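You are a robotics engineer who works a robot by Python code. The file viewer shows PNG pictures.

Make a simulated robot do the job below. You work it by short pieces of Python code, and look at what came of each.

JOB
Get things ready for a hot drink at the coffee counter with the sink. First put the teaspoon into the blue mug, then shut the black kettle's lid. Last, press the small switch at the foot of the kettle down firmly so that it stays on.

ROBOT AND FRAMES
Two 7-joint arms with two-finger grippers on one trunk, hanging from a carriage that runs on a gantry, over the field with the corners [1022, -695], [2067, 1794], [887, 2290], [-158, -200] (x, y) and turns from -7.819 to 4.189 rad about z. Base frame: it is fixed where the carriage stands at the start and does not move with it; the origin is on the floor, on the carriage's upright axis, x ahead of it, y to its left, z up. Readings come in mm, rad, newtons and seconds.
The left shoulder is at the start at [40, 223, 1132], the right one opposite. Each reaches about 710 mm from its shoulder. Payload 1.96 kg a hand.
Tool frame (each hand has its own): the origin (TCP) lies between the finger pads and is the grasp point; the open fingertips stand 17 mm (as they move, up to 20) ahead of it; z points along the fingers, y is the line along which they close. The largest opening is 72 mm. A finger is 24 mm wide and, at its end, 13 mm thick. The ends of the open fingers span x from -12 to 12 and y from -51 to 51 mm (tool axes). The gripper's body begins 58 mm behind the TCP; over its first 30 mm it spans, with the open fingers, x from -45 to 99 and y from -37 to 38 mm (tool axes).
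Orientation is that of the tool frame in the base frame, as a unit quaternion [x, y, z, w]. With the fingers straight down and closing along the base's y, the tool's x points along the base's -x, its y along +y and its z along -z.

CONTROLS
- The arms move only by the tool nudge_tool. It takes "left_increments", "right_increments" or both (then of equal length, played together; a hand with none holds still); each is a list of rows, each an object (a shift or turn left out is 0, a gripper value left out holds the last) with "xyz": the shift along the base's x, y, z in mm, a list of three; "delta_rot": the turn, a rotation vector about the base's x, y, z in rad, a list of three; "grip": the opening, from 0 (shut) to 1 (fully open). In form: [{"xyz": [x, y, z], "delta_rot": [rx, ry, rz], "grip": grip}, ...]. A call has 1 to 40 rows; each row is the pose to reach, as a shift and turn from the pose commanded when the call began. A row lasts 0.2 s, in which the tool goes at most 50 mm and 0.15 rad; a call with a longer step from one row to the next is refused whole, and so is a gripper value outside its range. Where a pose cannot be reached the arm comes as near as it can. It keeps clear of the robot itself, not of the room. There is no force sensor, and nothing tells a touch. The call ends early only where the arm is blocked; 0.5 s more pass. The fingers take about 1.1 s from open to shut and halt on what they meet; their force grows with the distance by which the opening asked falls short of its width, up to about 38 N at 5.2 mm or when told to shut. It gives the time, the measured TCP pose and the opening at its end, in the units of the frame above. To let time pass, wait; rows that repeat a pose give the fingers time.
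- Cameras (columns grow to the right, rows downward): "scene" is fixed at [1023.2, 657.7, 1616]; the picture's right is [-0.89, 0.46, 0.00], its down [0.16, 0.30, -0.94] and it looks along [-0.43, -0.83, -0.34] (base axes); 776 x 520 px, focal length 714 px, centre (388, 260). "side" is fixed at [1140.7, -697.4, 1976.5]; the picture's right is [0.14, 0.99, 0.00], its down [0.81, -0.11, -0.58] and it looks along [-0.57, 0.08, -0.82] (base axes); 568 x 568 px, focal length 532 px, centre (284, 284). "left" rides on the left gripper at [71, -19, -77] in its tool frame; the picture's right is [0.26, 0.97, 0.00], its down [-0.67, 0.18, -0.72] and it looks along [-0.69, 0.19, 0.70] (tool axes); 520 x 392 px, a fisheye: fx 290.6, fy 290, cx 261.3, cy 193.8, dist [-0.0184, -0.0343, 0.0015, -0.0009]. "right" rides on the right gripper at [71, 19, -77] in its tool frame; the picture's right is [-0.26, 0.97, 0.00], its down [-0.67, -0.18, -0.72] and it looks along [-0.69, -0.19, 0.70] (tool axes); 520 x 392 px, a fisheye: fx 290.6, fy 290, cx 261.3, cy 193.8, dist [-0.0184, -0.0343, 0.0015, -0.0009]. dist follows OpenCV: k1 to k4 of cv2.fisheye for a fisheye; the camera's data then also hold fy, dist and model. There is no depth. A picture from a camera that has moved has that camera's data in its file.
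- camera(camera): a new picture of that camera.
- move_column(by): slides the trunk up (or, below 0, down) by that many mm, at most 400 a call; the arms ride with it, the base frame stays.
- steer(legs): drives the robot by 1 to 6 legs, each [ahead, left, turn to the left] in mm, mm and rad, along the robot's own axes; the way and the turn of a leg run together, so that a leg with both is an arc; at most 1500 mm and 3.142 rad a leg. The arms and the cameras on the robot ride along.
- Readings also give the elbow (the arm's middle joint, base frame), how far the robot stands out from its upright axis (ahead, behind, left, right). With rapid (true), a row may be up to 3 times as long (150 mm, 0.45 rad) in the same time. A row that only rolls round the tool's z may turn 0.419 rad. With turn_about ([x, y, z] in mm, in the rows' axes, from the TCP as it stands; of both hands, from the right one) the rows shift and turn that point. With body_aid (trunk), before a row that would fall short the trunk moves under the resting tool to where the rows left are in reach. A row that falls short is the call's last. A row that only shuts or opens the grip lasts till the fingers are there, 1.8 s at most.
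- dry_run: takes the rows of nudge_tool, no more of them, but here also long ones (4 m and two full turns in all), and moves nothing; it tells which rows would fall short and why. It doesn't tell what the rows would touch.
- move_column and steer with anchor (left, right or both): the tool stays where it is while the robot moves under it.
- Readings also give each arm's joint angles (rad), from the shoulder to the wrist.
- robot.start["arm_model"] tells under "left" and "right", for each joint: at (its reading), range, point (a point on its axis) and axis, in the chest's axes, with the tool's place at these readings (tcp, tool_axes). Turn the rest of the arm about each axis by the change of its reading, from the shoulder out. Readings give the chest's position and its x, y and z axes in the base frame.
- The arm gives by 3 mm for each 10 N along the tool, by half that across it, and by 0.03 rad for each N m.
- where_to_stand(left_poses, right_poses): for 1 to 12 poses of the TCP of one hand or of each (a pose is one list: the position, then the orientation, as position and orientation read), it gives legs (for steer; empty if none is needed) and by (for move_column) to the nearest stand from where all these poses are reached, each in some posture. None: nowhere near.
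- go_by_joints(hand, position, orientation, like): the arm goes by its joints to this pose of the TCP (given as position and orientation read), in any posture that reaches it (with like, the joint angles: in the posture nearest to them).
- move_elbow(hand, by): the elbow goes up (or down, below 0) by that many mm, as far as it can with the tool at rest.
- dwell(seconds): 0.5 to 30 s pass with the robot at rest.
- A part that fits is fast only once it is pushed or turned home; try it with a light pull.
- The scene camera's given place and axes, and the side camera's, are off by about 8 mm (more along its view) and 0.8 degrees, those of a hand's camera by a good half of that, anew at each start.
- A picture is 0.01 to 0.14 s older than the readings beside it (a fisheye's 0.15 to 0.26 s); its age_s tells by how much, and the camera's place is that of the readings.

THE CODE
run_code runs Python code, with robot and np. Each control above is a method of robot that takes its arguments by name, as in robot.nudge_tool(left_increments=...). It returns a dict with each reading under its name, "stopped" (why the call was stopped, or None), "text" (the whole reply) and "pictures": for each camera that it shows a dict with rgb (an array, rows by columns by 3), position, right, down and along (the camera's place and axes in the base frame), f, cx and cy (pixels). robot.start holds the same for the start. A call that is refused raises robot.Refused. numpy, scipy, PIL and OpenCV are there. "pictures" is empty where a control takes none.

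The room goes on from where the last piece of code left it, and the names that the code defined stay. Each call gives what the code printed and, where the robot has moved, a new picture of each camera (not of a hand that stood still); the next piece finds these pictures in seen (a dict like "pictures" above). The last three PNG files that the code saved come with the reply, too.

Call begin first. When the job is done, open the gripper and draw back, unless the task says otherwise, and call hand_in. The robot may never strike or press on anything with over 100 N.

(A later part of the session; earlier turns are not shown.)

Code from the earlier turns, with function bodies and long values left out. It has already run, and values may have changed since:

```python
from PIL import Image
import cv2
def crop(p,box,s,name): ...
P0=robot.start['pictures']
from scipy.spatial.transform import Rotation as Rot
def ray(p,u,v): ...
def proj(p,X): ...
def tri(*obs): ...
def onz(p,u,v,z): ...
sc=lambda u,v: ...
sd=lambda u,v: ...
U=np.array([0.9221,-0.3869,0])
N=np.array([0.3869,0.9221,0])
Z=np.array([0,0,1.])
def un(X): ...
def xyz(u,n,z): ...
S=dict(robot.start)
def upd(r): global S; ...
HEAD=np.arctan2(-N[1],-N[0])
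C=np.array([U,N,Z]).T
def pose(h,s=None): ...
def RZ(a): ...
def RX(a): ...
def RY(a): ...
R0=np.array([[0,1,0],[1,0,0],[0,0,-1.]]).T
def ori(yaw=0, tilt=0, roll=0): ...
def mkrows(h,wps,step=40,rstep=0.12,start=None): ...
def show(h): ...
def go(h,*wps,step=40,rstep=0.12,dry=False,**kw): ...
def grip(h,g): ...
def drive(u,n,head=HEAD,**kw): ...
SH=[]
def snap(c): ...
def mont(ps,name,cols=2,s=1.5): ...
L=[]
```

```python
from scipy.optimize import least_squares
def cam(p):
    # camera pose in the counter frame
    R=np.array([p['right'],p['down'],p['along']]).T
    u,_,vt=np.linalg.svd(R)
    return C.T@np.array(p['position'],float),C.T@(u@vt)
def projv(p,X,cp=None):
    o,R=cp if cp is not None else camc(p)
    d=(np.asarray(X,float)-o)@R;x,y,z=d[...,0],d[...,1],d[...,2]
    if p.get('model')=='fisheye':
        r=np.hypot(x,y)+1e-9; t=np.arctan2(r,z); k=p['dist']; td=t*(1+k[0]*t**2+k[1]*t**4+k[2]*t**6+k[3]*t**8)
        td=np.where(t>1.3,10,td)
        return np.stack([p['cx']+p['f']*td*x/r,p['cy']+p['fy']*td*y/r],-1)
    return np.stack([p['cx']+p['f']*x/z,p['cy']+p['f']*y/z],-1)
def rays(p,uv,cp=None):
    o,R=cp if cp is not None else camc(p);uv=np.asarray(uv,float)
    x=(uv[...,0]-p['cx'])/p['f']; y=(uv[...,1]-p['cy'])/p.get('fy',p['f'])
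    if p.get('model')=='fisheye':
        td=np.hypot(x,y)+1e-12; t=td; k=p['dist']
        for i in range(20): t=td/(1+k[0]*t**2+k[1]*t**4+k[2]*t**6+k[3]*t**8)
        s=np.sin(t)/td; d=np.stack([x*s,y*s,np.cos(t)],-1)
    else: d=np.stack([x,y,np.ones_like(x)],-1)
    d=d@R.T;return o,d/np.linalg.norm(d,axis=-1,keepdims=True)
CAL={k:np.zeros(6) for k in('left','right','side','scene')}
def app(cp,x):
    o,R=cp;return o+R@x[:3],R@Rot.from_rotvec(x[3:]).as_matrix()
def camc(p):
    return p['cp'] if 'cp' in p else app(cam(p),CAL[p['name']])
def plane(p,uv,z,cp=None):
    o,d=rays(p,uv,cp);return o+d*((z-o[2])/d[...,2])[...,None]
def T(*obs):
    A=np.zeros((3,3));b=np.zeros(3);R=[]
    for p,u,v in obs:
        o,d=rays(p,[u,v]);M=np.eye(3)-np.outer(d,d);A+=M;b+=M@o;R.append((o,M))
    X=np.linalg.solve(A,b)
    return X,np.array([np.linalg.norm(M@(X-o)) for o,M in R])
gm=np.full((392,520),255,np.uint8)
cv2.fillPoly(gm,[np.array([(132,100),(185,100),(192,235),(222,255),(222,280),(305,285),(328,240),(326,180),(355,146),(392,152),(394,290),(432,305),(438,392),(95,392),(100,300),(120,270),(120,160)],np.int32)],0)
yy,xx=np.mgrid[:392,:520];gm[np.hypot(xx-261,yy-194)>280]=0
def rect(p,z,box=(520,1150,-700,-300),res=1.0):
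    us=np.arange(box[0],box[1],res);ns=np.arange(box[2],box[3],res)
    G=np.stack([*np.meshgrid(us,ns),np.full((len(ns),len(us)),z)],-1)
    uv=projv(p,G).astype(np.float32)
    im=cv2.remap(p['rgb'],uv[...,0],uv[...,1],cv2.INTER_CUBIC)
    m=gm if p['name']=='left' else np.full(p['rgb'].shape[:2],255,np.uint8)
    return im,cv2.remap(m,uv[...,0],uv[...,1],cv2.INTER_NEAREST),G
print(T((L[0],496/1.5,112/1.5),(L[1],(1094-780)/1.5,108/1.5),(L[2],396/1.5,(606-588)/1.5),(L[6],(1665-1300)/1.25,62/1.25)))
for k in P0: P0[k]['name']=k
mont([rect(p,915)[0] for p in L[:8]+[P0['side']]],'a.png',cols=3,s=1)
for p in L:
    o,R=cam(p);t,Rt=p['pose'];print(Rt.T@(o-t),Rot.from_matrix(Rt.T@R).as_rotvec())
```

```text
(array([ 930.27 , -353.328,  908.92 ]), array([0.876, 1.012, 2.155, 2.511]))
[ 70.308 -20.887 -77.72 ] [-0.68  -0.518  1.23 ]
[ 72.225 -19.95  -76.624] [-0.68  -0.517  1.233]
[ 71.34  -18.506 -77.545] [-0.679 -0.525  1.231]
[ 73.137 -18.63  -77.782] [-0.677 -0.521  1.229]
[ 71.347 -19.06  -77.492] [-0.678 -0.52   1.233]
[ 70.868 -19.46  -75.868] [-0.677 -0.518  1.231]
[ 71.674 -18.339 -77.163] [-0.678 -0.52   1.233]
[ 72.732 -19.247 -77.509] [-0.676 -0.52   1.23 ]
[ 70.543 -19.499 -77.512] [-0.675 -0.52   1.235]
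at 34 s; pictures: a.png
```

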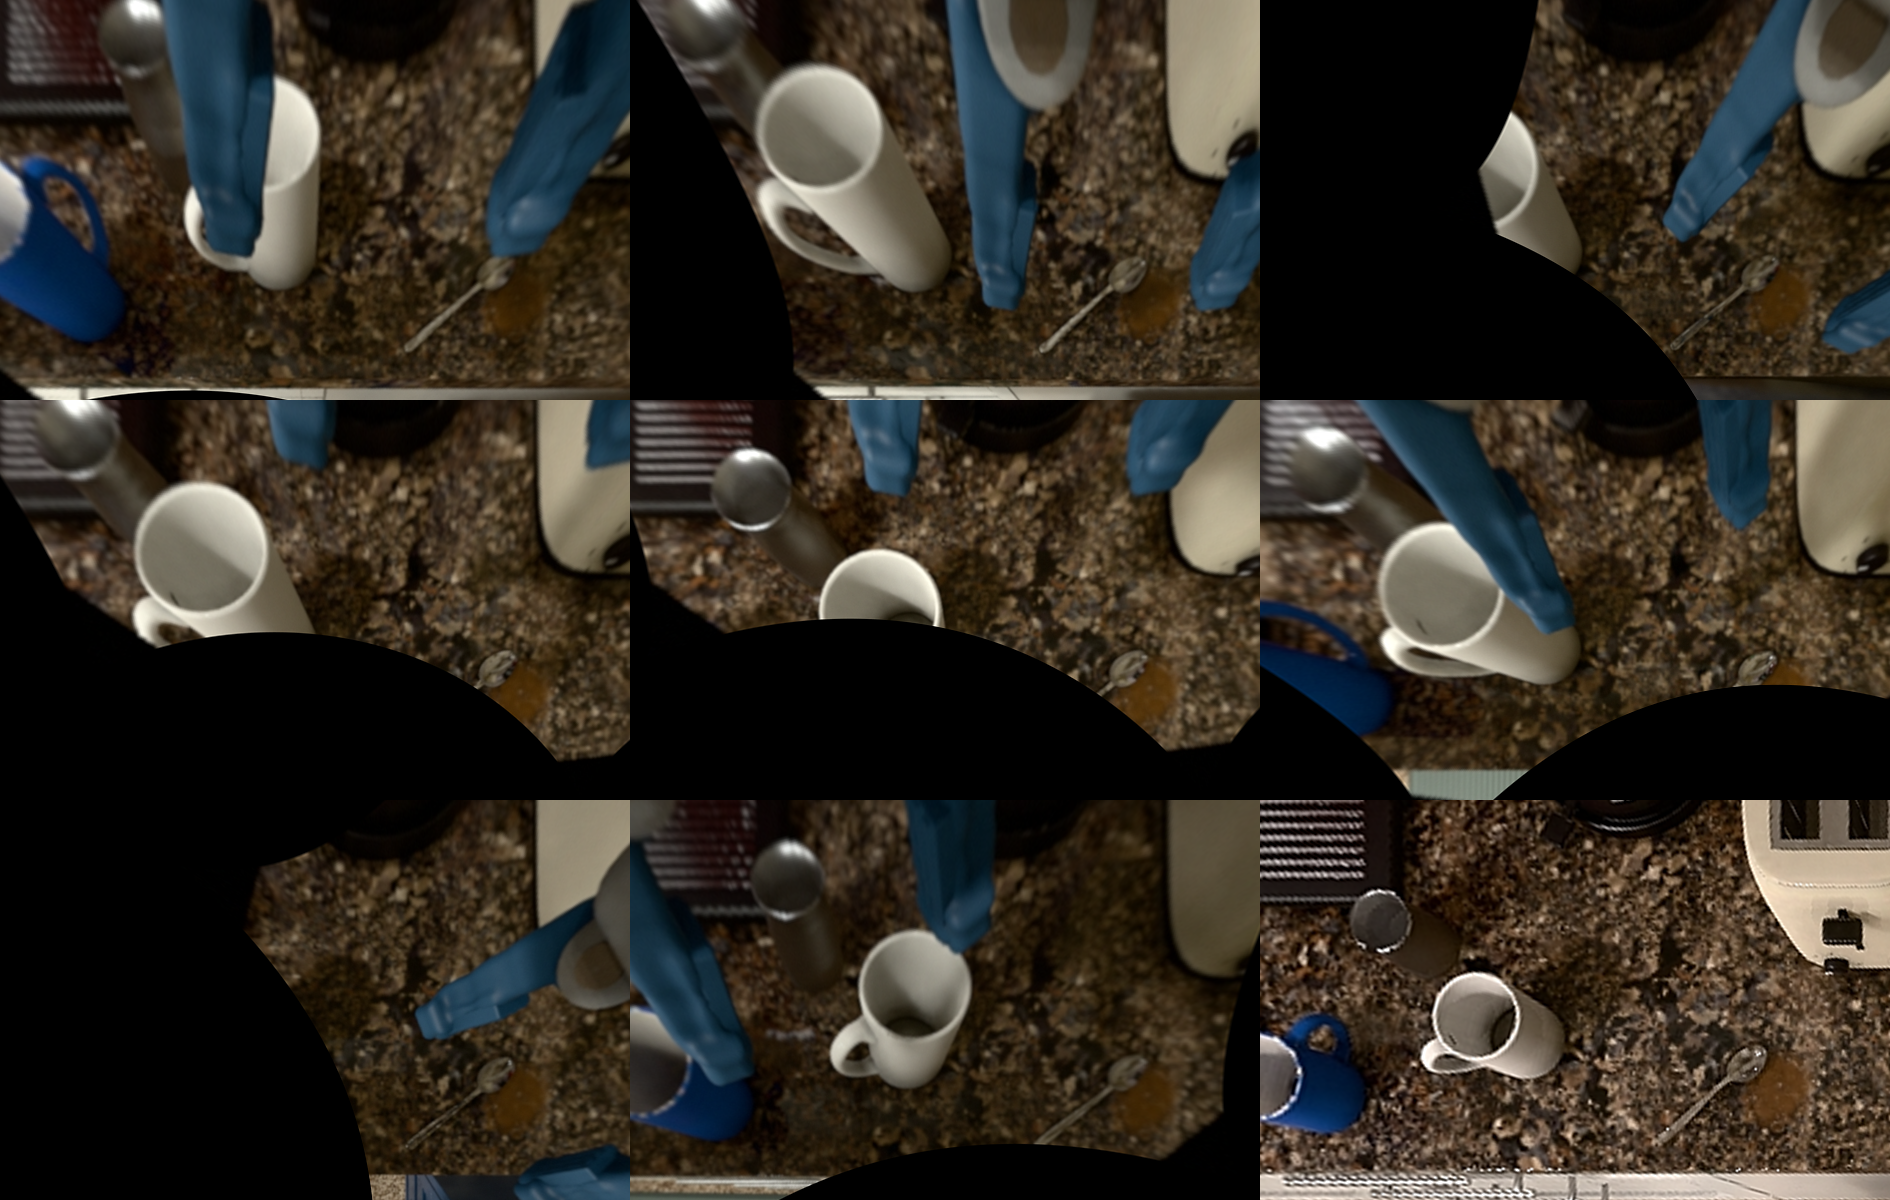

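```python
CT={'left':np.array([71.3,-19.1,-77.2])}
CR={'left':Rot.from_matrix([p['pose'][1].T@cam(p)[1] for p in L]).mean().as_matrix()}
cam0=cam
def cam(p):
    o,R=cam0(p)
    if p['name'] in CT and 'pose' in p:
        t,Rt=p['pose'];o2=t+Rt@CT[p['name']];R2=Rt@CR[p['name']]
        return (o+o2)/2,Rot.from_matrix([R,R2]).mean().as_matrix()
    return o,R
def hp(im):
    g=np.log(cv2.cvtColor(im,cv2.COLOR_RGB2GRAY).astype(np.float32)+8)
    return cv2.GaussianBlur(g,(0,0),1.2)-cv2.GaussianBlur(g,(0,0),7)
def granite(im,m):
    f=cv2.GaussianBlur(im,(0,0),4).astype(float)
    ok=(f[...,0]>f[...,2]*1.15)&(f.mean(-1)<125)&(f.mean(-1)>20)&(f[...,0]<f[...,1]*1.7)&(m>0)
    return ok
def match(views,z,sr=14,hw=16,th=0.65,box=(520,1150,-700,-330)):
    Rr=[rect(p,z,box) for p in views];H=[hp(r[0]) for r in Rr];OK=[cv2.erode(granite(r[0],r[1]).astype(np.uint8),np.ones((2*hw+1,2*hw+1))) for r in Rr];G=Rr[0][2]
    out=[]
    for i in range(len(views)):
        for j in range(i+1,len(views)):
            for y in range(hw+sr,G.shape[0]-hw-sr,22):
                for x in range(hw+sr,G.shape[1]-hw-sr,22):
                    if not(OK[i][y,x] and OK[j][y,x]):continue
                    c=cv2.matchTemplate(H[j][y-hw-sr:y+hw+sr+1,x-hw-sr:x+hw+sr+1],H[i][y-hw:y+hw+1,x-hw:x+hw+1],cv2.TM_CCOEFF_NORMED)
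                    _,mx,_,(a,b)=cv2.minMaxLoc(c)
                    if mx<th or a in(0,2*sr) or b in(0,2*sr):continue
                    dx=a-sr+.5*(c[b,a-1]-c[b,a+1])/(c[b,a-1]-2*mx+c[b,a+1]);dy=b-sr+.5*(c[b-1,a]-c[b+1,a])/(c[b-1,a]-2*mx+c[b+1,a])
                    out.append((i,j,*projv(views[i],G[y,x]),*projv(views[j],G[y,x]+[dx,dy,0])))
    return np.array(out)
V=L+[P0['side']]
def BA(V,M,z0):
    n=len(V);base=[cam(p) for p in V]
    I=M[:,0].astype(int);J=M[:,1].astype(int)
    def cps(x): return [app(app(base[k],x[1:7]),x[7+6*k:13+6*k]) if V[k]['name']=='left' else app(base[k],x[7+6*k:13+6*k]) for k in range(n)]
    def f(x):
        cp=cps(x);A=np.zeros((len(M),3));B=A.copy()
        for k in range(n):
            A[I==k]=plane(V[k],M[I==k,2:4],x[0],cp[k]);B[J==k]=plane(V[k],M[J==k,4:6],x[0],cp[k])
        e=(A-B)[:,:2].ravel()/1.0;e=np.sign(e)*np.sqrt(np.log1p(e**2))
        pr=[x[1:4]/4,x[4:7]/0.01]
        for k in range(n):
            s=(0.55,0.0016) if V[k]['name']=='left' else (10,0.015)
            pr+=[x[7+6*k:10+6*k]/s[0],x[10+6*k:13+6*k]/s[1]]
        return np.concatenate([e]+pr)
    x=np.zeros(7+6*n);x[0]=z0
    r=least_squares(f,x,x_scale='jac')
    cov=np.linalg.inv(r.jac.T@r.jac)
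    print('z',r.x[0],'cal',r.x[1:4],np.degrees(r.x[4:7]),'sd',np.sqrt(np.diag(cov))[:4],'med',np.median(np.abs(r.fun[:2*len(M)])),len(M))
    return r.x,cps(r.x)
ZC=912
for it in range(2):
    M=match(V,ZC,sr=18 if it==0 else 5)
    x,cp=BA(V,M,ZC);ZC=x[0]
    for p,c in zip(V,cp):p['cp']=c
CAL['left']=x[1:7];CAL['side']=x[-6:];print(x[7:].reshape(-1,6))
```

```text
z 910.515020121425 cal [-1.378  2.489 -8.533] [-0.526 -0.046  0.019] sd [1.256 0.5   0.94  0.869] med 0.12392630148594012 1250
z 910.6155858188397 cal [-1.414  2.513 -8.598] [-0.545 -0.047  0.03 ] sd [1.229 0.484 0.92  0.854] med 0.09345806490274294 1593
[[ 0.141 -0.06   0.022 -0.001  0.001  0.   ]
 [ 0.379  0.11   0.437 -0.001  0.     0.001]
 [-0.915 -0.211 -0.571  0.001 -0.002 -0.001]
 [ 0.651  0.652 -0.059  0.    -0.     0.   ]
 [ 0.361 -0.509 -0.297  0.    -0.001 -0.   ]
 [-0.493 -0.295 -0.059  0.001  0.001 -0.001]
 [ 0.11   0.352 -0.124  0.     0.     0.   ]
 [ 0.161 -0.222  0.659 -0.001 -0.     0.   ]
 [-0.422  0.234 -0.171 -0.     0.    -0.   ]
 [ 6.299  4.986  2.433 -0.005 -0.002  0.002]]
at 34 s; pictures: none, as the robot has not moved
```

```python
def big(p,box,s,pts=(),gamma=1.0,cp=None):
    x0,y0,x1,y1=box
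    im=p['rgb'][y0:y1,x0:x1]
    im=(255*(im/255.)**gamma).astype(np.uint8)
    im=cv2.resize(im,None,fx=s,fy=s,interpolation=cv2.INTER_CUBIC)
    for X in pts:
        u,v=projv(p,X,cp);cv2.circle(im,(int(round((u-x0+.5)*s-.5)),int(round((v-y0+.5)*s-.5))),2,(0,255,0),-1)
    return im
p=L[1];t,Rt=p['pose']
pts=[t+Rt@[a,s*b,17] for a in(-12,12) for b in(36,49) for s in(-1,1)]
im=big(p,(110,80,410,290),4,pts)
for X in pts:
    u,v=projv(p,X,cam(p));cv2.circle(im,(int((u-110+.5)*4),int((v-80+.5)*4)),2,(255,0,0),-1)
Image.fromarray(im).save('a.png')
def grid(im,box,res,st=20):
    im=im.copy()
    for u in range(int(np.ceil(box[0]/st)*st),int(box[1]),st):
        x=int((u-box[0])/res);cv2.line(im,(x,0),(x,8),(0,255,0),1);cv2.putText(im,str(u),(x-12,20),0,.35,(0,255,0))
        for n in range(int(np.ceil(box[2]/st)*st),int(box[3]),st):
            y=int((n-box[2])/res);cv2.circle(im,(x,y),1,(0,255,0),-1)
    for n in range(int(np.ceil(box[2]/st)*st),int(box[3]),st):
        y=int((n-box[2])/res);cv2.putText(im,str(n),(0,y+4),0,.35,(0,255,0))
    return im
box=(910,1060,-460,-330)
mont([grid(rect(p,ZC+4,box,.25)[0],box,.25) for p in (L[0],L[1],L[2],L[6],L[7],P0['side'])],'b.png',cols=3,s=1)
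box=(540,700,-480,-330)
mont([grid(rect(p,ZC+95,box,.25)[0],box,.25) for p in (L[0],L[7],L[8],P0['side'])],'c.png',cols=2,s=1)
```

```text
at 34 s; pictures: a.png, b.png, c.png
```

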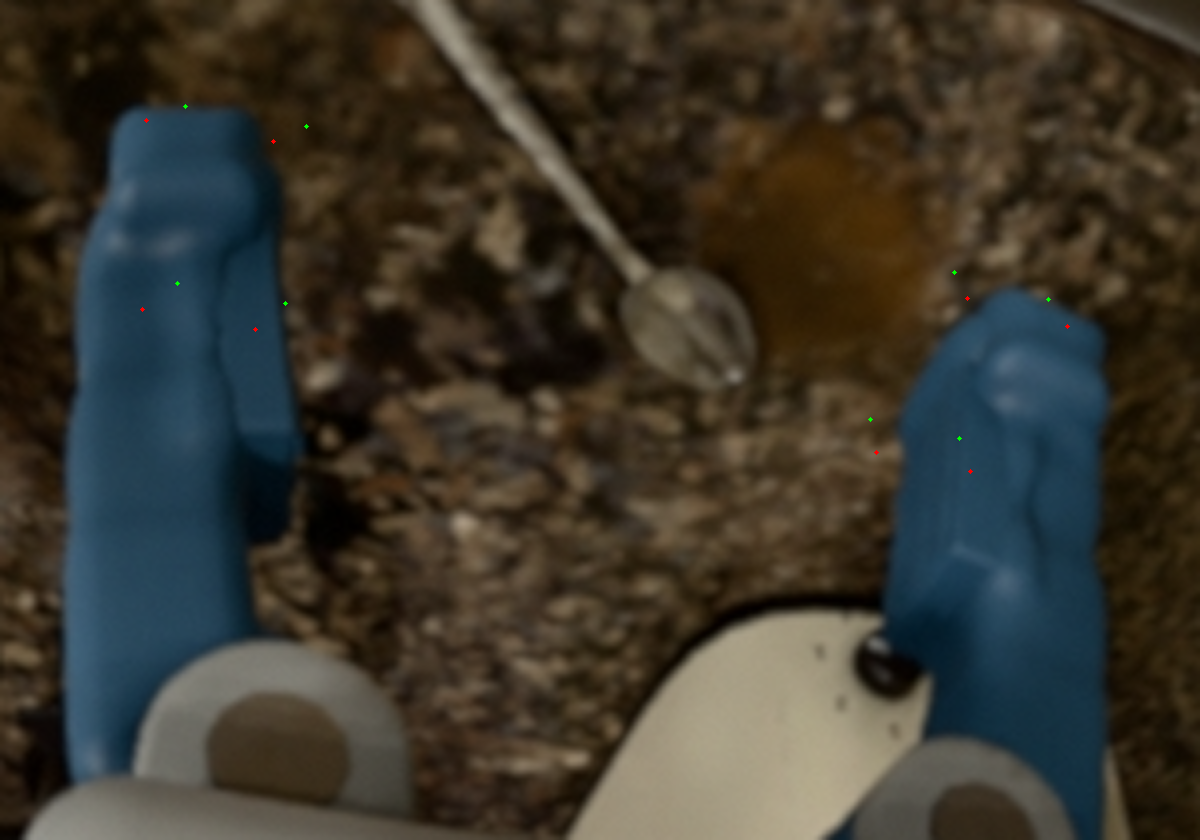

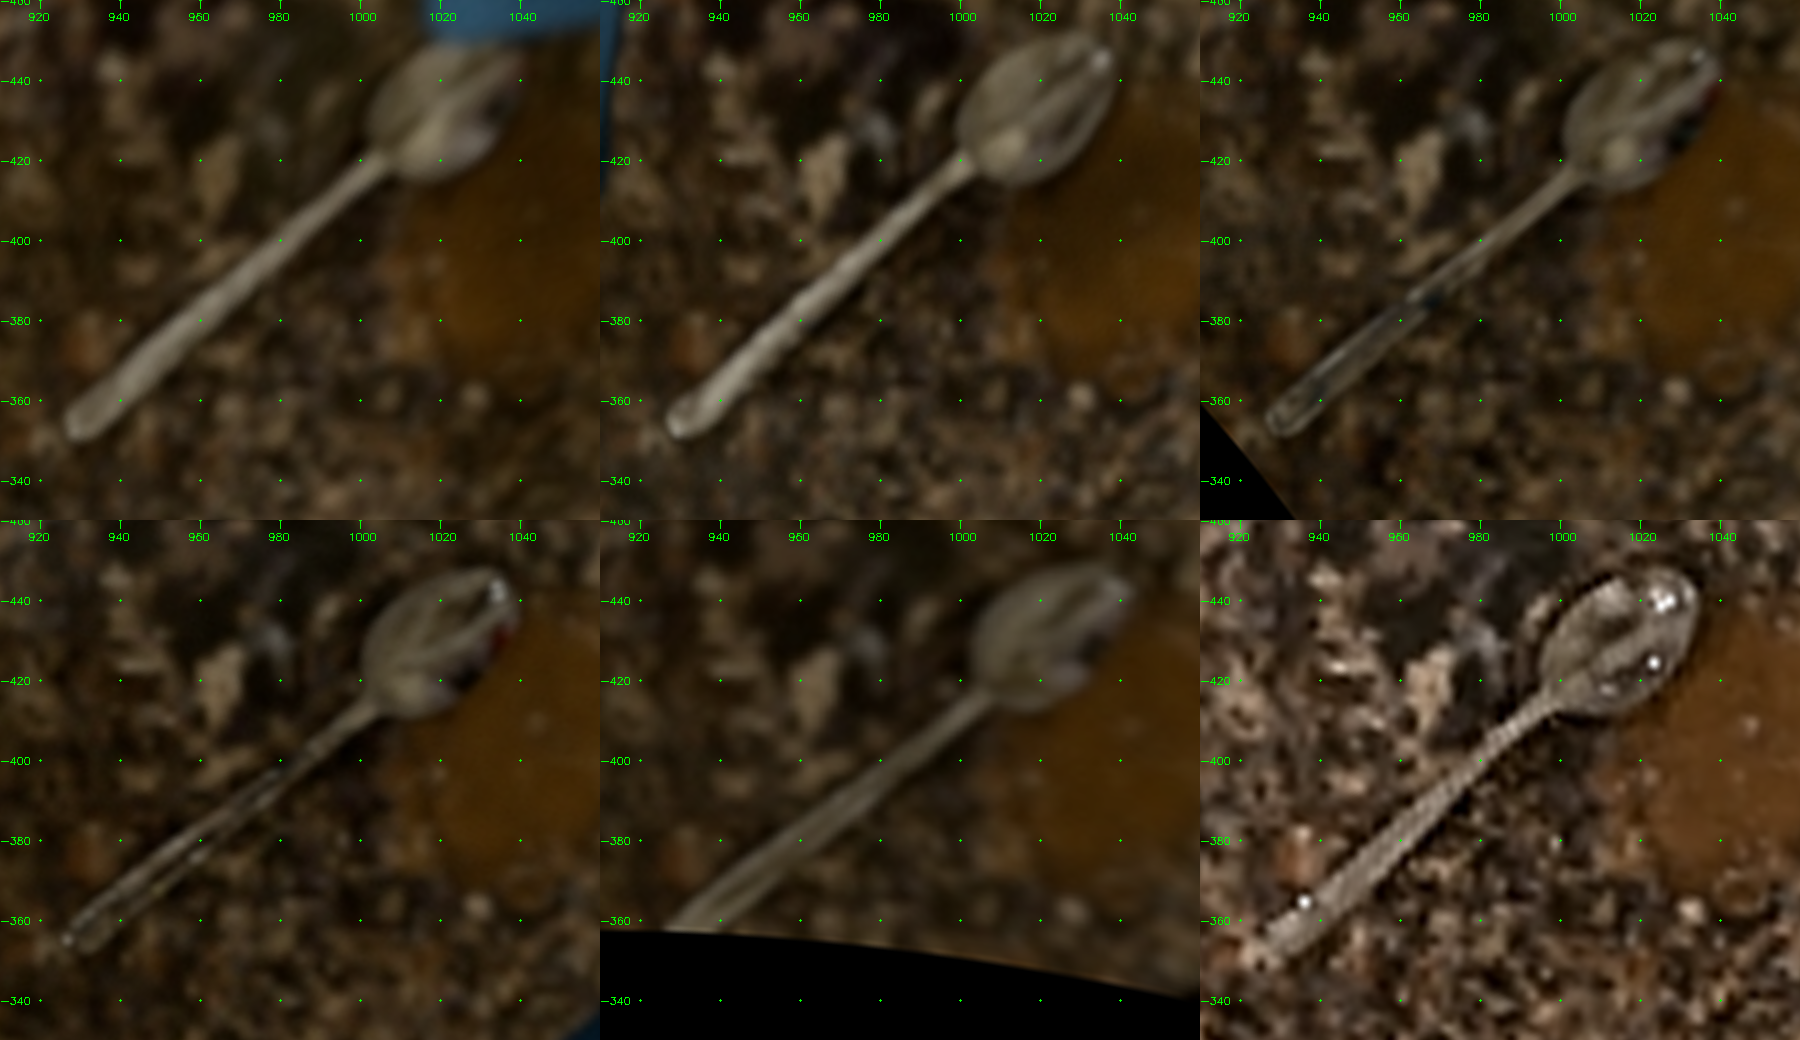

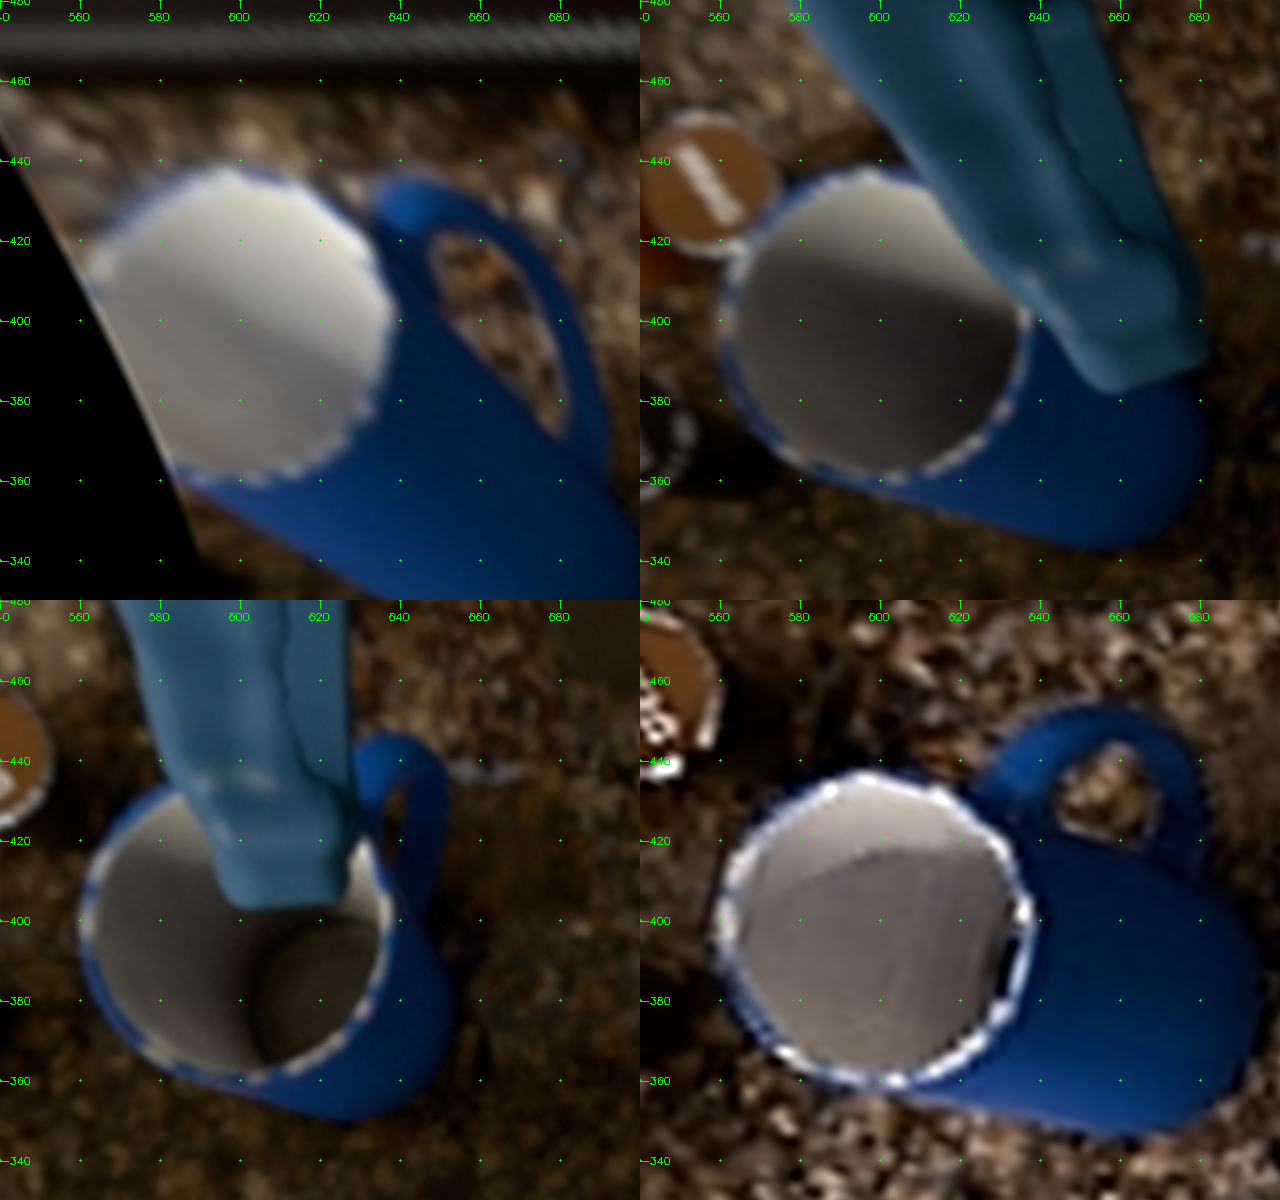

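```python
def safe(h,*wps,step=40,rstep=0.12,**kw):
    rows=mkrows(h,wps,step,rstep)
    r=robot.dry_run(**{h+'_increments':rows})
    if 'every row is in reach' not in r['text']:
        print('NOT MOVED:',r['text']);return None
    r=upd(robot.nudge_tool(**{h+'_increments':rows},**kw));show(h);return r
safe('left',([800,-330,1130],ori(0,0)),([900,-300,1100],ori(0,0)))
F=[]
for g in (1,.66,.33,0):
    grip('left',g);robot.dwell(seconds=0.5);F.append(snap('left'))
ims=[]
for p in F:
    t,Rt=p['pose'];w=p['S']['left_gripper_width']/2
    pts=[np.array([a,s*b,17]) for a in(-12,12) for b in(w,w+15) for s in(-1,1)]
    c0=(CT['left'],CR['left'])
    im=big(p,(110,80,410,290),3,pts,cp=app(c0,CAL['left']),gamma=.7)
    for X in pts:
        u,v=projv(p,X,c0);cv2.circle(im,(int((u-110+.5)*3),int((v-80+.5)*3)),2,(255,0,0),-1)
    ims.append(im)
mont(ims,'a.png',s=1)
```

```text
NOT MOVED: left hand would fall short: row 3 (row 3: the arm would meet the robot's body; short by 36.0 mm and 0.087 rad; another posture of the arm reaches the last pose; with body_aid the robot looks for a place from which the rows are in reach)
left width 72.2
left width 48.0
left width 24.1
left width 0.1
at 39 s; pictures: scene, left, side, a.png
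```

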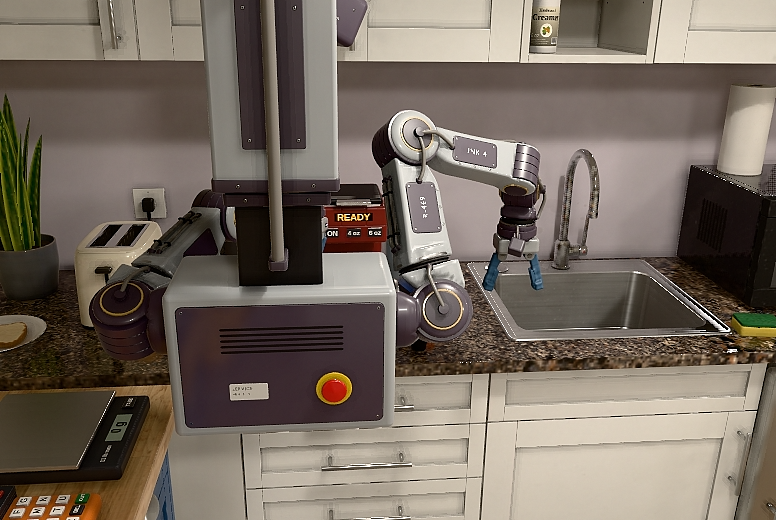

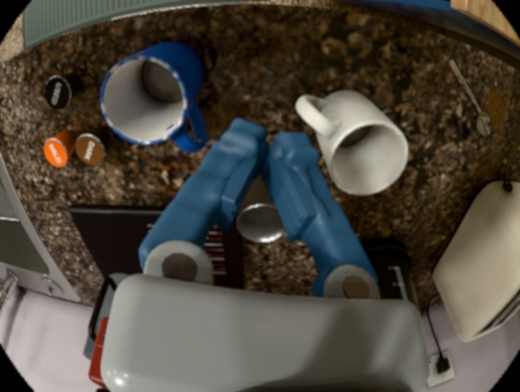

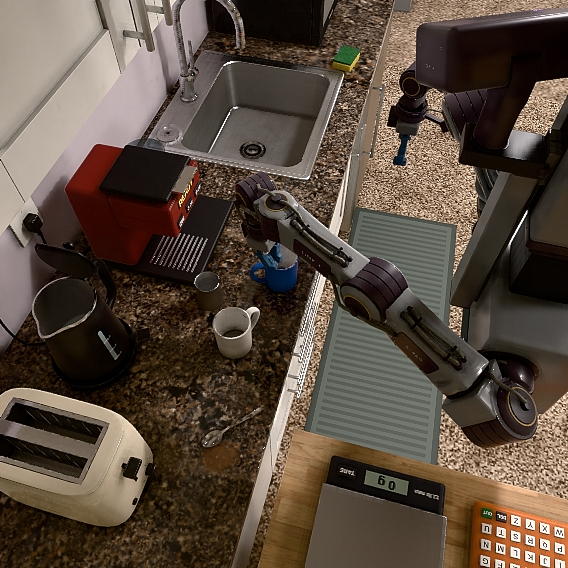

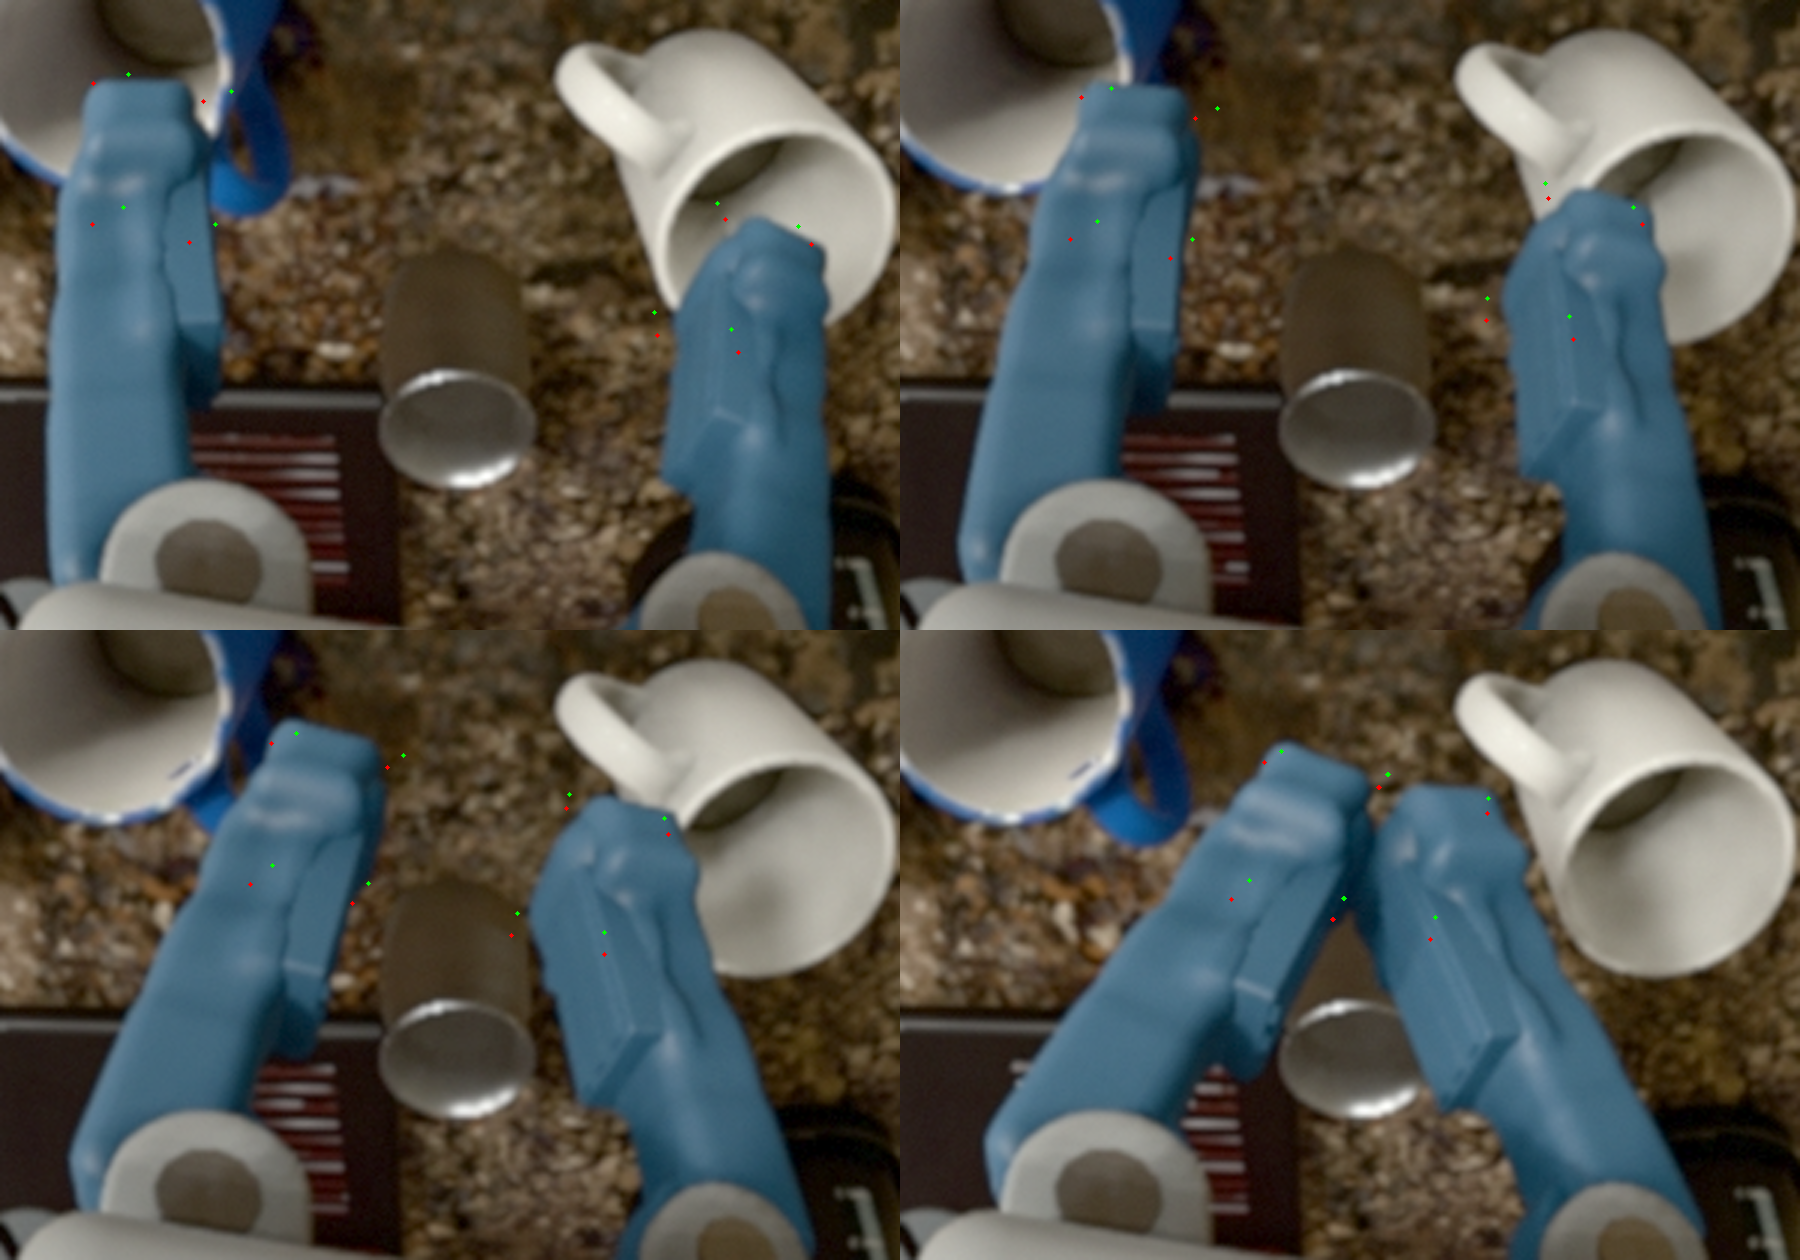

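```python
AM=robot.start['arm_model']
def FK(h,q):
    m=AM[h];R=np.eye(3);t=np.zeros(3);pts=[]
    for i in range(7):
        pt=np.array(m['point'][i]);pts.append(R@pt+t)
        Ri=Rot.from_rotvec(np.array(m['axis'][i])/np.linalg.norm(m['axis'][i])*(q[i]-m['at'][i])).as_matrix()
        t=t+R@(pt-Ri@pt);R=R@Ri
    return R@np.array(m['tcp'])+t,R@np.array(m['tool_axes']).T,np.array(pts)
def chest(u=None,n=None,z=None,dh=0):
    if u is None: return un(S['chest position']),C.T@np.array(S['chest axes']).T
    return np.array([u,n,z],float),RZ(-90+dh)
def IK(h,p,R,ch=None,q0=None,w=0.02):
    o,Rc=ch or chest();rg=np.array(AM[h]['range']);mid=rg.mean(1);half=(rg[:,1]-rg[:,0])/2
    q0=np.array(q0 if q0 is not None else AM[h]['at'])
    def f(q):
        t,Rt,_=FK(h,q)
        return np.concatenate([(o+Rc@t-p)/10,Rot.from_matrix(Rc@Rt@R.T).as_rotvec()*20,w*((q-mid)/half)**3*3,w*(q-q0)])
    r=least_squares(f,np.clip(q0,rg[:,0]+.02,rg[:,1]-.02),bounds=(rg[:,0],rg[:,1]))
    return r.x,np.linalg.norm(r.fun[:6]),np.min(np.minimum(r.x-rg[:,0],rg[:,1]-r.x)),(FK(h,r.x)[2]@Rc.T+o)
o,Rc=chest();print(o+Rc@FK('left',S['left_joint angles'])[0],pose('left')[0])
for ch in [(720,80,1190),(650,0,1190),(650,0,1120),(600,-30,1100)]:
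    print(ch)
    for nm,p,R in [('g0',[950,-372,931],ori(49,0)),('g20',[945,-368,931],ori(49,20)),('m60',[590,-398,1040],ori(60,-55)),('m90',[590,-398,1040],ori(90,-55)),('m120',[590,-398,1040],ori(120,-55))]:
        q,e,m,pts=IK('left',np.array(p),R,chest(*ch));print(nm,q,round(e,2),round(m,2),pts[3].round())
grip('left',1)
safe('left',([760,-380,1120],ori(-30,0)),([870,-400,1100],ori(0,0)),([920,-350,1080],ori(30,0)))
```

```text
[ 695.097 -391.866 1125.704] [ 696.581 -390.378 1123.7  ]
(720, 80, 1190)
g0 [ 2.041  0.345  0.544  1.479  0.746 -0.508  0.403] 0.0 0.72 [1017. -194. 1282.]
g20 [ 2.086  0.215  0.544  1.69   0.85  -0.13   0.63 ] 0.0 0.62 [ 984. -196. 1296.]
m60 [ 1.54  -0.338  0.938  0.208 -0.    -1.439  1.44 ] 1.8 0.06 [ 835. -198. 1166.]
m90 [ 1.635  0.032  1.375  1.001  0.501 -0.577  1.342] 0.0 0.43 [ 924. -221. 1201.]
m120 [1.619 0.138 1.453 1.415 0.53  0.15  1.757] 0.0 0.54 [ 951. -222. 1199.]
(650, 0, 1190)
g0 [ 2.243  0.667  0.411  1.88   0.771 -0.299  0.312] 0.0 0.63 [1025. -221. 1302.]
g20 [2.257 0.49  0.394 2.106 0.821 0.11  0.61 ] 0.0 0.41 [ 986. -238. 1319.]
m60 [ 1.722  0.207  1.272  1.229  0.586 -0.98   0.992] 0.0 0.61 [ 900. -299. 1221.]
m90 [ 1.717  0.459  1.31   1.719  0.399 -0.317  1.471] 0.0 0.79 [ 964. -284. 1219.]
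m120 [1.727 0.462 1.343 2.    0.487 0.349 1.914] 0.0 0.51 [ 965. -283. 1222.]
(650, 0, 1120)
g0 [ 2.466  0.663  0.412  1.922  0.882 -0.463  0.303] 0.0 0.5 [1024. -192. 1270.]
g20 [ 2.497  0.531  0.435  2.167  0.929 -0.079  0.578] 0.0 0.35 [ 994. -199. 1289.]
m60 [ 1.858  0.221  1.329  1.239  0.625 -1.062  1.09 ] 0.0 0.62 [ 904. -291. 1187.]
m90 [ 1.86   0.472  1.393  1.728  0.481 -0.406  1.594] 0.0 0.78 [ 967. -276. 1185.]
m120 [1.911 0.465 1.435 2.007 0.627 0.211 2.093] 0.0 0.51 [ 965. -272. 1198.]
(600, -30, 1100)
g0 [ 2.687  0.767  0.218  1.988  0.924 -0.492  0.15 ] 0.0 0.28 [ 999. -179. 1260.]
g20 [ 2.719  0.711  0.271  2.265  0.979 -0.072  0.407] 0.0 0.25 [ 987. -177. 1274.]
m60 [ 1.926  0.462  1.352  1.534  0.627 -1.025  1.141] 0.0 0.84 [ 915. -302. 1180.]
m90 [ 1.959  0.689  1.372  1.951  0.485 -0.434  1.638] 0.0 0.56 [ 967. -274. 1178.]
m120 [2.033 0.677 1.416 2.228 0.643 0.158 2.161] 0.0 0.29 [ 965. -269. 1194.]
left width 71.9
left p [ 918.11  -350.782 1081.8  ] z [-0.003 -0.001 -1.   ] y [ 0.865  0.502 -0.003] w 71.9 q [2.595, -0.157, -0.117, 1.691, -0.319, -0.887, 0.759] elbow [ 907.921 -119.734 1395.8  ] chest [ 724.955   78.292 1193.1  ]
at 43 s; pictures: scene, left, side
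```

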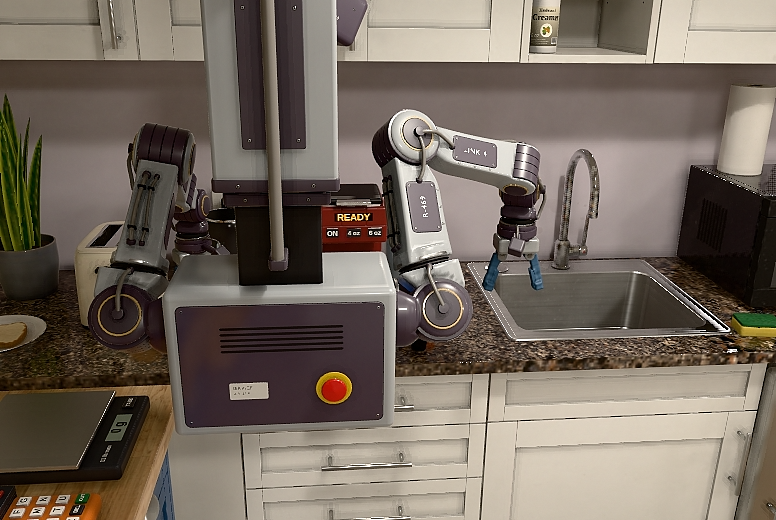

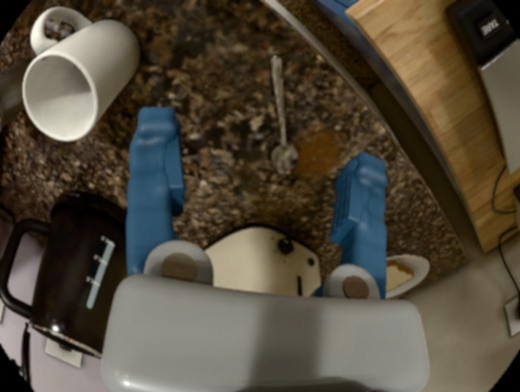

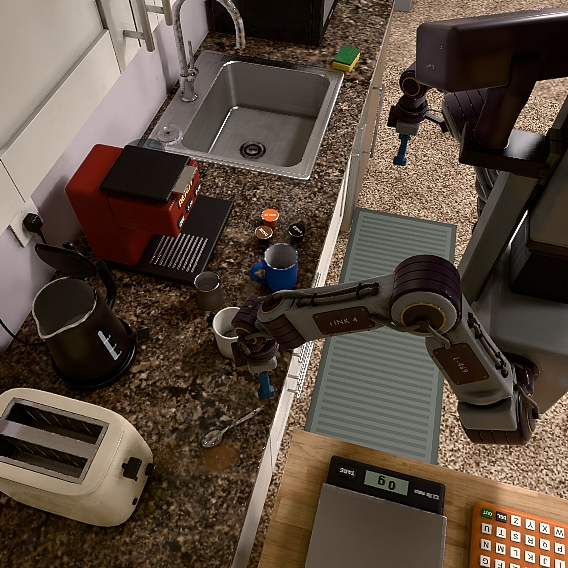

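```python
drive(640,0,anchor='left');show('left');show('right')
SD=np.array([108,-93,0.]);SD/=np.linalg.norm(SD);YAW=np.degrees(np.arctan2(SD[0],-SD[1]));print(YAW)
HE=np.array([927,-352,0.])
G=HE+SD*28;print(G)
RG=ori(YAW,10)
safe('left',(G+[0,0,990],RG))
grip('left',0.4);robot.dwell(seconds=.5)
p=snap('left');A1=p
def locate(p,refs,z=None,box=(800,1100,-600,-330),sr=8):
    z=z or ZC;p.pop('cp',None);c0=camc(p);p['cp']=c0
    for it in range(2):
        Ms=[]
        for r in refs:
            M=match([r,p],z,sr=sr if it==0 else 4,hw=12,box=box,th=.6)
            if len(M): Ms.append((plane(r,M[:,2:4],z),M[:,4:6]))
        X=np.vstack([m[0] for m in Ms]);uv=np.vstack([m[1] for m in Ms])
        r=least_squares(lambda x:np.concatenate([(projv(p,X,app(c0,x))-uv).ravel(),x[:3]/10,x[3:]/.01]),np.zeros(6),loss='cauchy',f_scale=.7)
        p['cp']=app(c0,r.x)
    print('n',len(X),'med',np.median(abs(r.fun)).round(2),'shift',p['cp'][0]-c0[0],'rot',np.degrees(r.x[3:]),'cam z',p['cp'][0][2].round(2))
    return p['cp']
locate(p,[L[1],L[2],L[6],L[5]])
pts=[HE+SD*s+[0,0,ZC+4] for s in (0,28,60,97,142)]
Image.fromarray(big(p,(60,0,460,300),3,pts,gamma=.7)).save('a.png')
```

```text
robot [641.224   1.301  -1.97 ]
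left p [ 918.455 -350.312 1082.3  ] z [-0.003 -0.001 -1.   ] y [ 0.865  0.502 -0.003] w 71.9 q [2.791, -0.131, -0.354, 2.07, -0.332, -0.75, 0.461] elbow [ 841.525 -155.076 1426.7  ] chest [ 641.876   -1.028 1192.   ]
right p [ 242.86  -261.169 1150.7  ] z [-0.002  0.001 -1.   ] y [ 1.     0.001 -0.002] w 72.0 q [2.667, -0.244, -1.237, 2.07, -0.941, -0.901, -0.374] elbow [ 452.376 -169.681 1419.1  ] chest [ 641.876   -1.028 1192.   ]
49.267893300290815
[ 948.218 -370.271    0.   ]
left p [ 948.105 -370.838  988.4  ] z [ 0.133 -0.116 -0.984] y [ 0.652  0.758 -0.001] w 71.9 q [2.501, -0.106, -0.323, 2.086, -0.173, -0.318, 0.744] elbow [ 844.23  -218.899 1384.5  ] chest [ 641.823   -1.159 1192.   ]
left width 29.3
n 64 med 0.09 shift [-0.049  0.137 -0.069] rot [ 0.012 -0.002 -0.117] cam z 1058.65
at 49 s; pictures: scene, right, left, side, a.png
```

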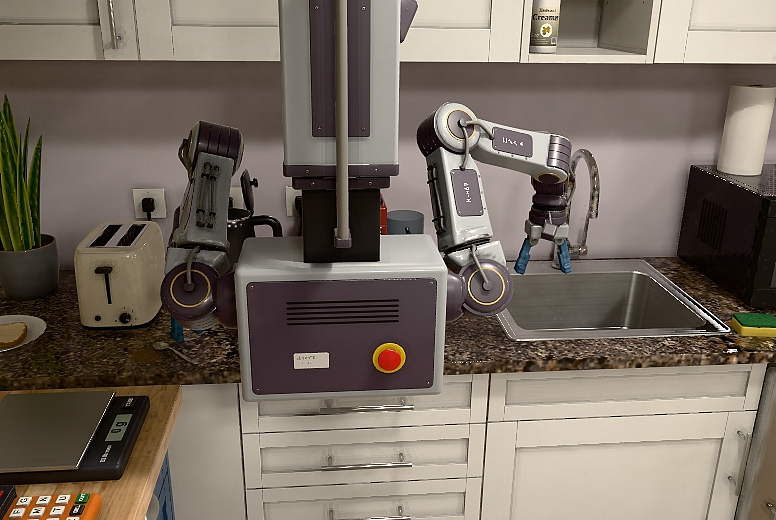

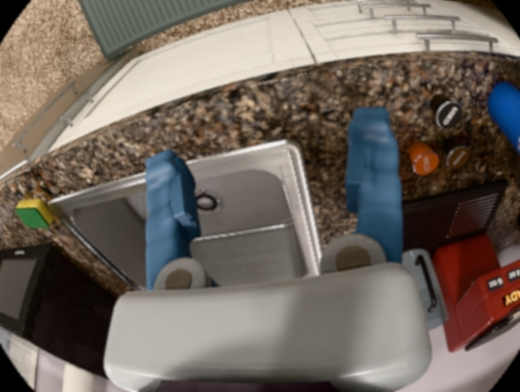

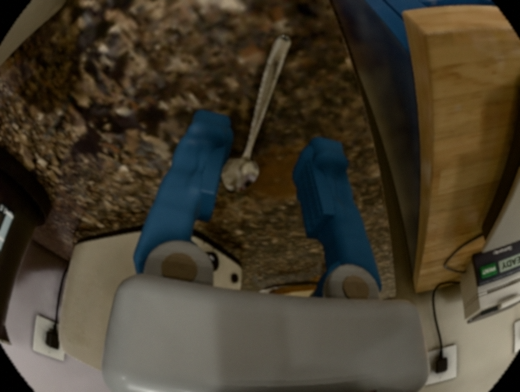

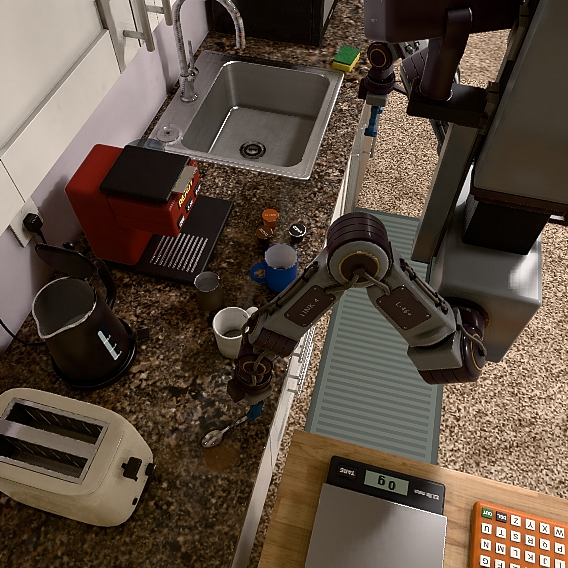

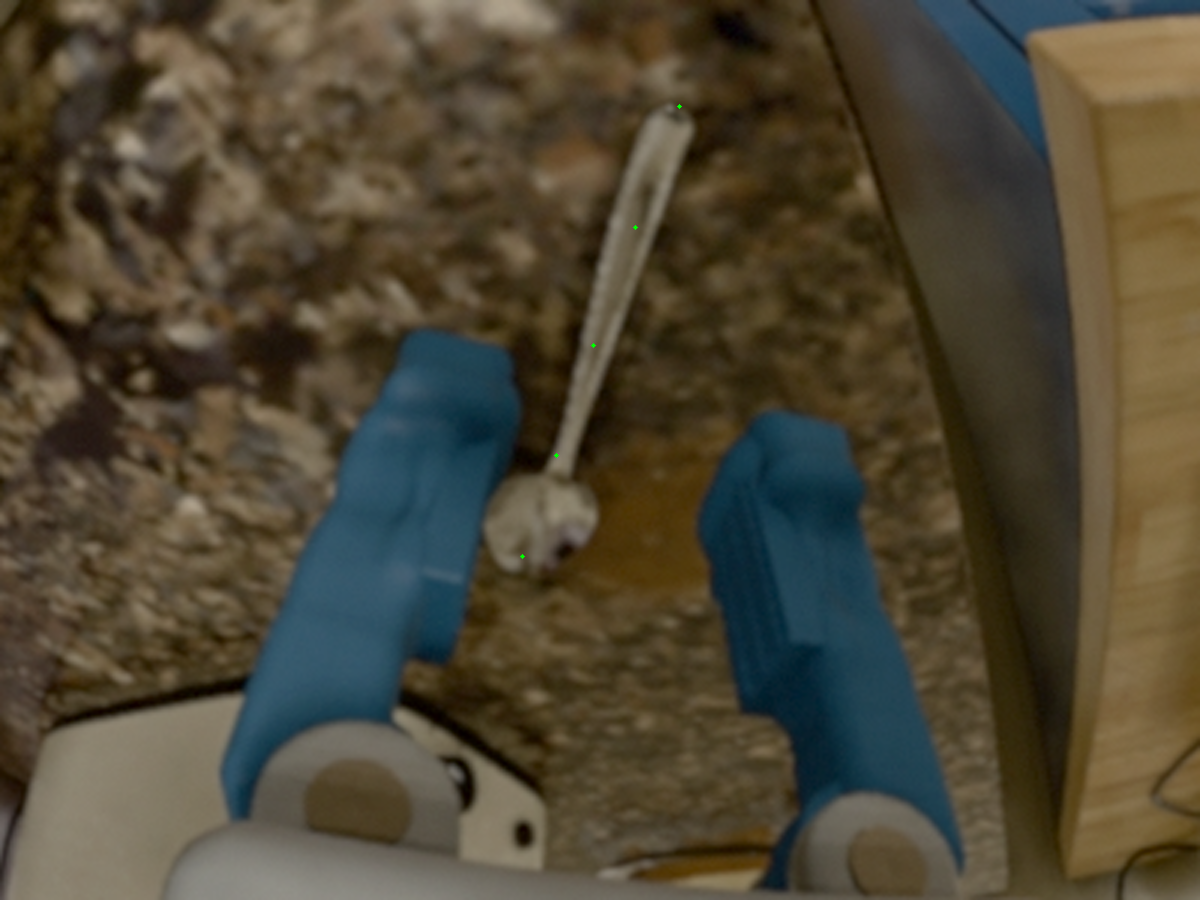

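```python
def rel(h,d,rv=(0,0,0),n=1,g=None,**kw):
    rows=[{'xyz':(C@np.array(d,float)*i/n).tolist(),'delta_rot':(C@np.array(rv,float)*i/n).tolist()} for i in range(1,n+1)]
    if g is not None:
        for r_ in rows:r_['grip']=g
    return upd(robot.nudge_tool(**{h+'_increments':rows},**kw))
def tcp_from(p):
    o,R=p['cp'];oc,Rc=app((CT['left'],CR['left']),CAL['left']);Rt=R@Rc.T;return o-Rt@oc,Rt
print(tcp_from(A1)[0])
grip('left',0.3)
t=tcp_from(A1)[0]
rel('left',G-SD*2+[0,0,945]-t,n=3);robot.dwell(seconds=.5)
A2=snap('left');locate(A2,[L[1],L[2],L[6],A1]);print(tcp_from(A2)[0],pose('left')[0])
rel('left',[0,0,-9],n=2);robot.dwell(seconds=.5)
A3=snap('left');locate(A3,[L[1],L[2],L[6],A1,A2]);print(tcp_from(A3)[0],pose('left')[0])
mont([big(p,(110,0,410,260),3,gamma=.7) for p in (A2,A3)],'a.png',s=1)
```

```text
[ 947.694 -370.906  988.127]
left width 21.1
n 50 med 0.1 shift [-0.131 -0.695 -0.214] rot [ 0.053 -0.016 -0.086] cam z 1015.54
[ 946.017 -367.997  944.893] [ 946.573 -366.926  946.1  ]
n 83 med 0.1 shift [-0.706 -0.001  0.976] rot [ 0.064 -0.011 -0.066] cam z 1007.25
[ 946.108 -367.913  936.628] [ 947.507 -368.378  936.2  ]
at 52 s; pictures: scene, left, side, a.png
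```

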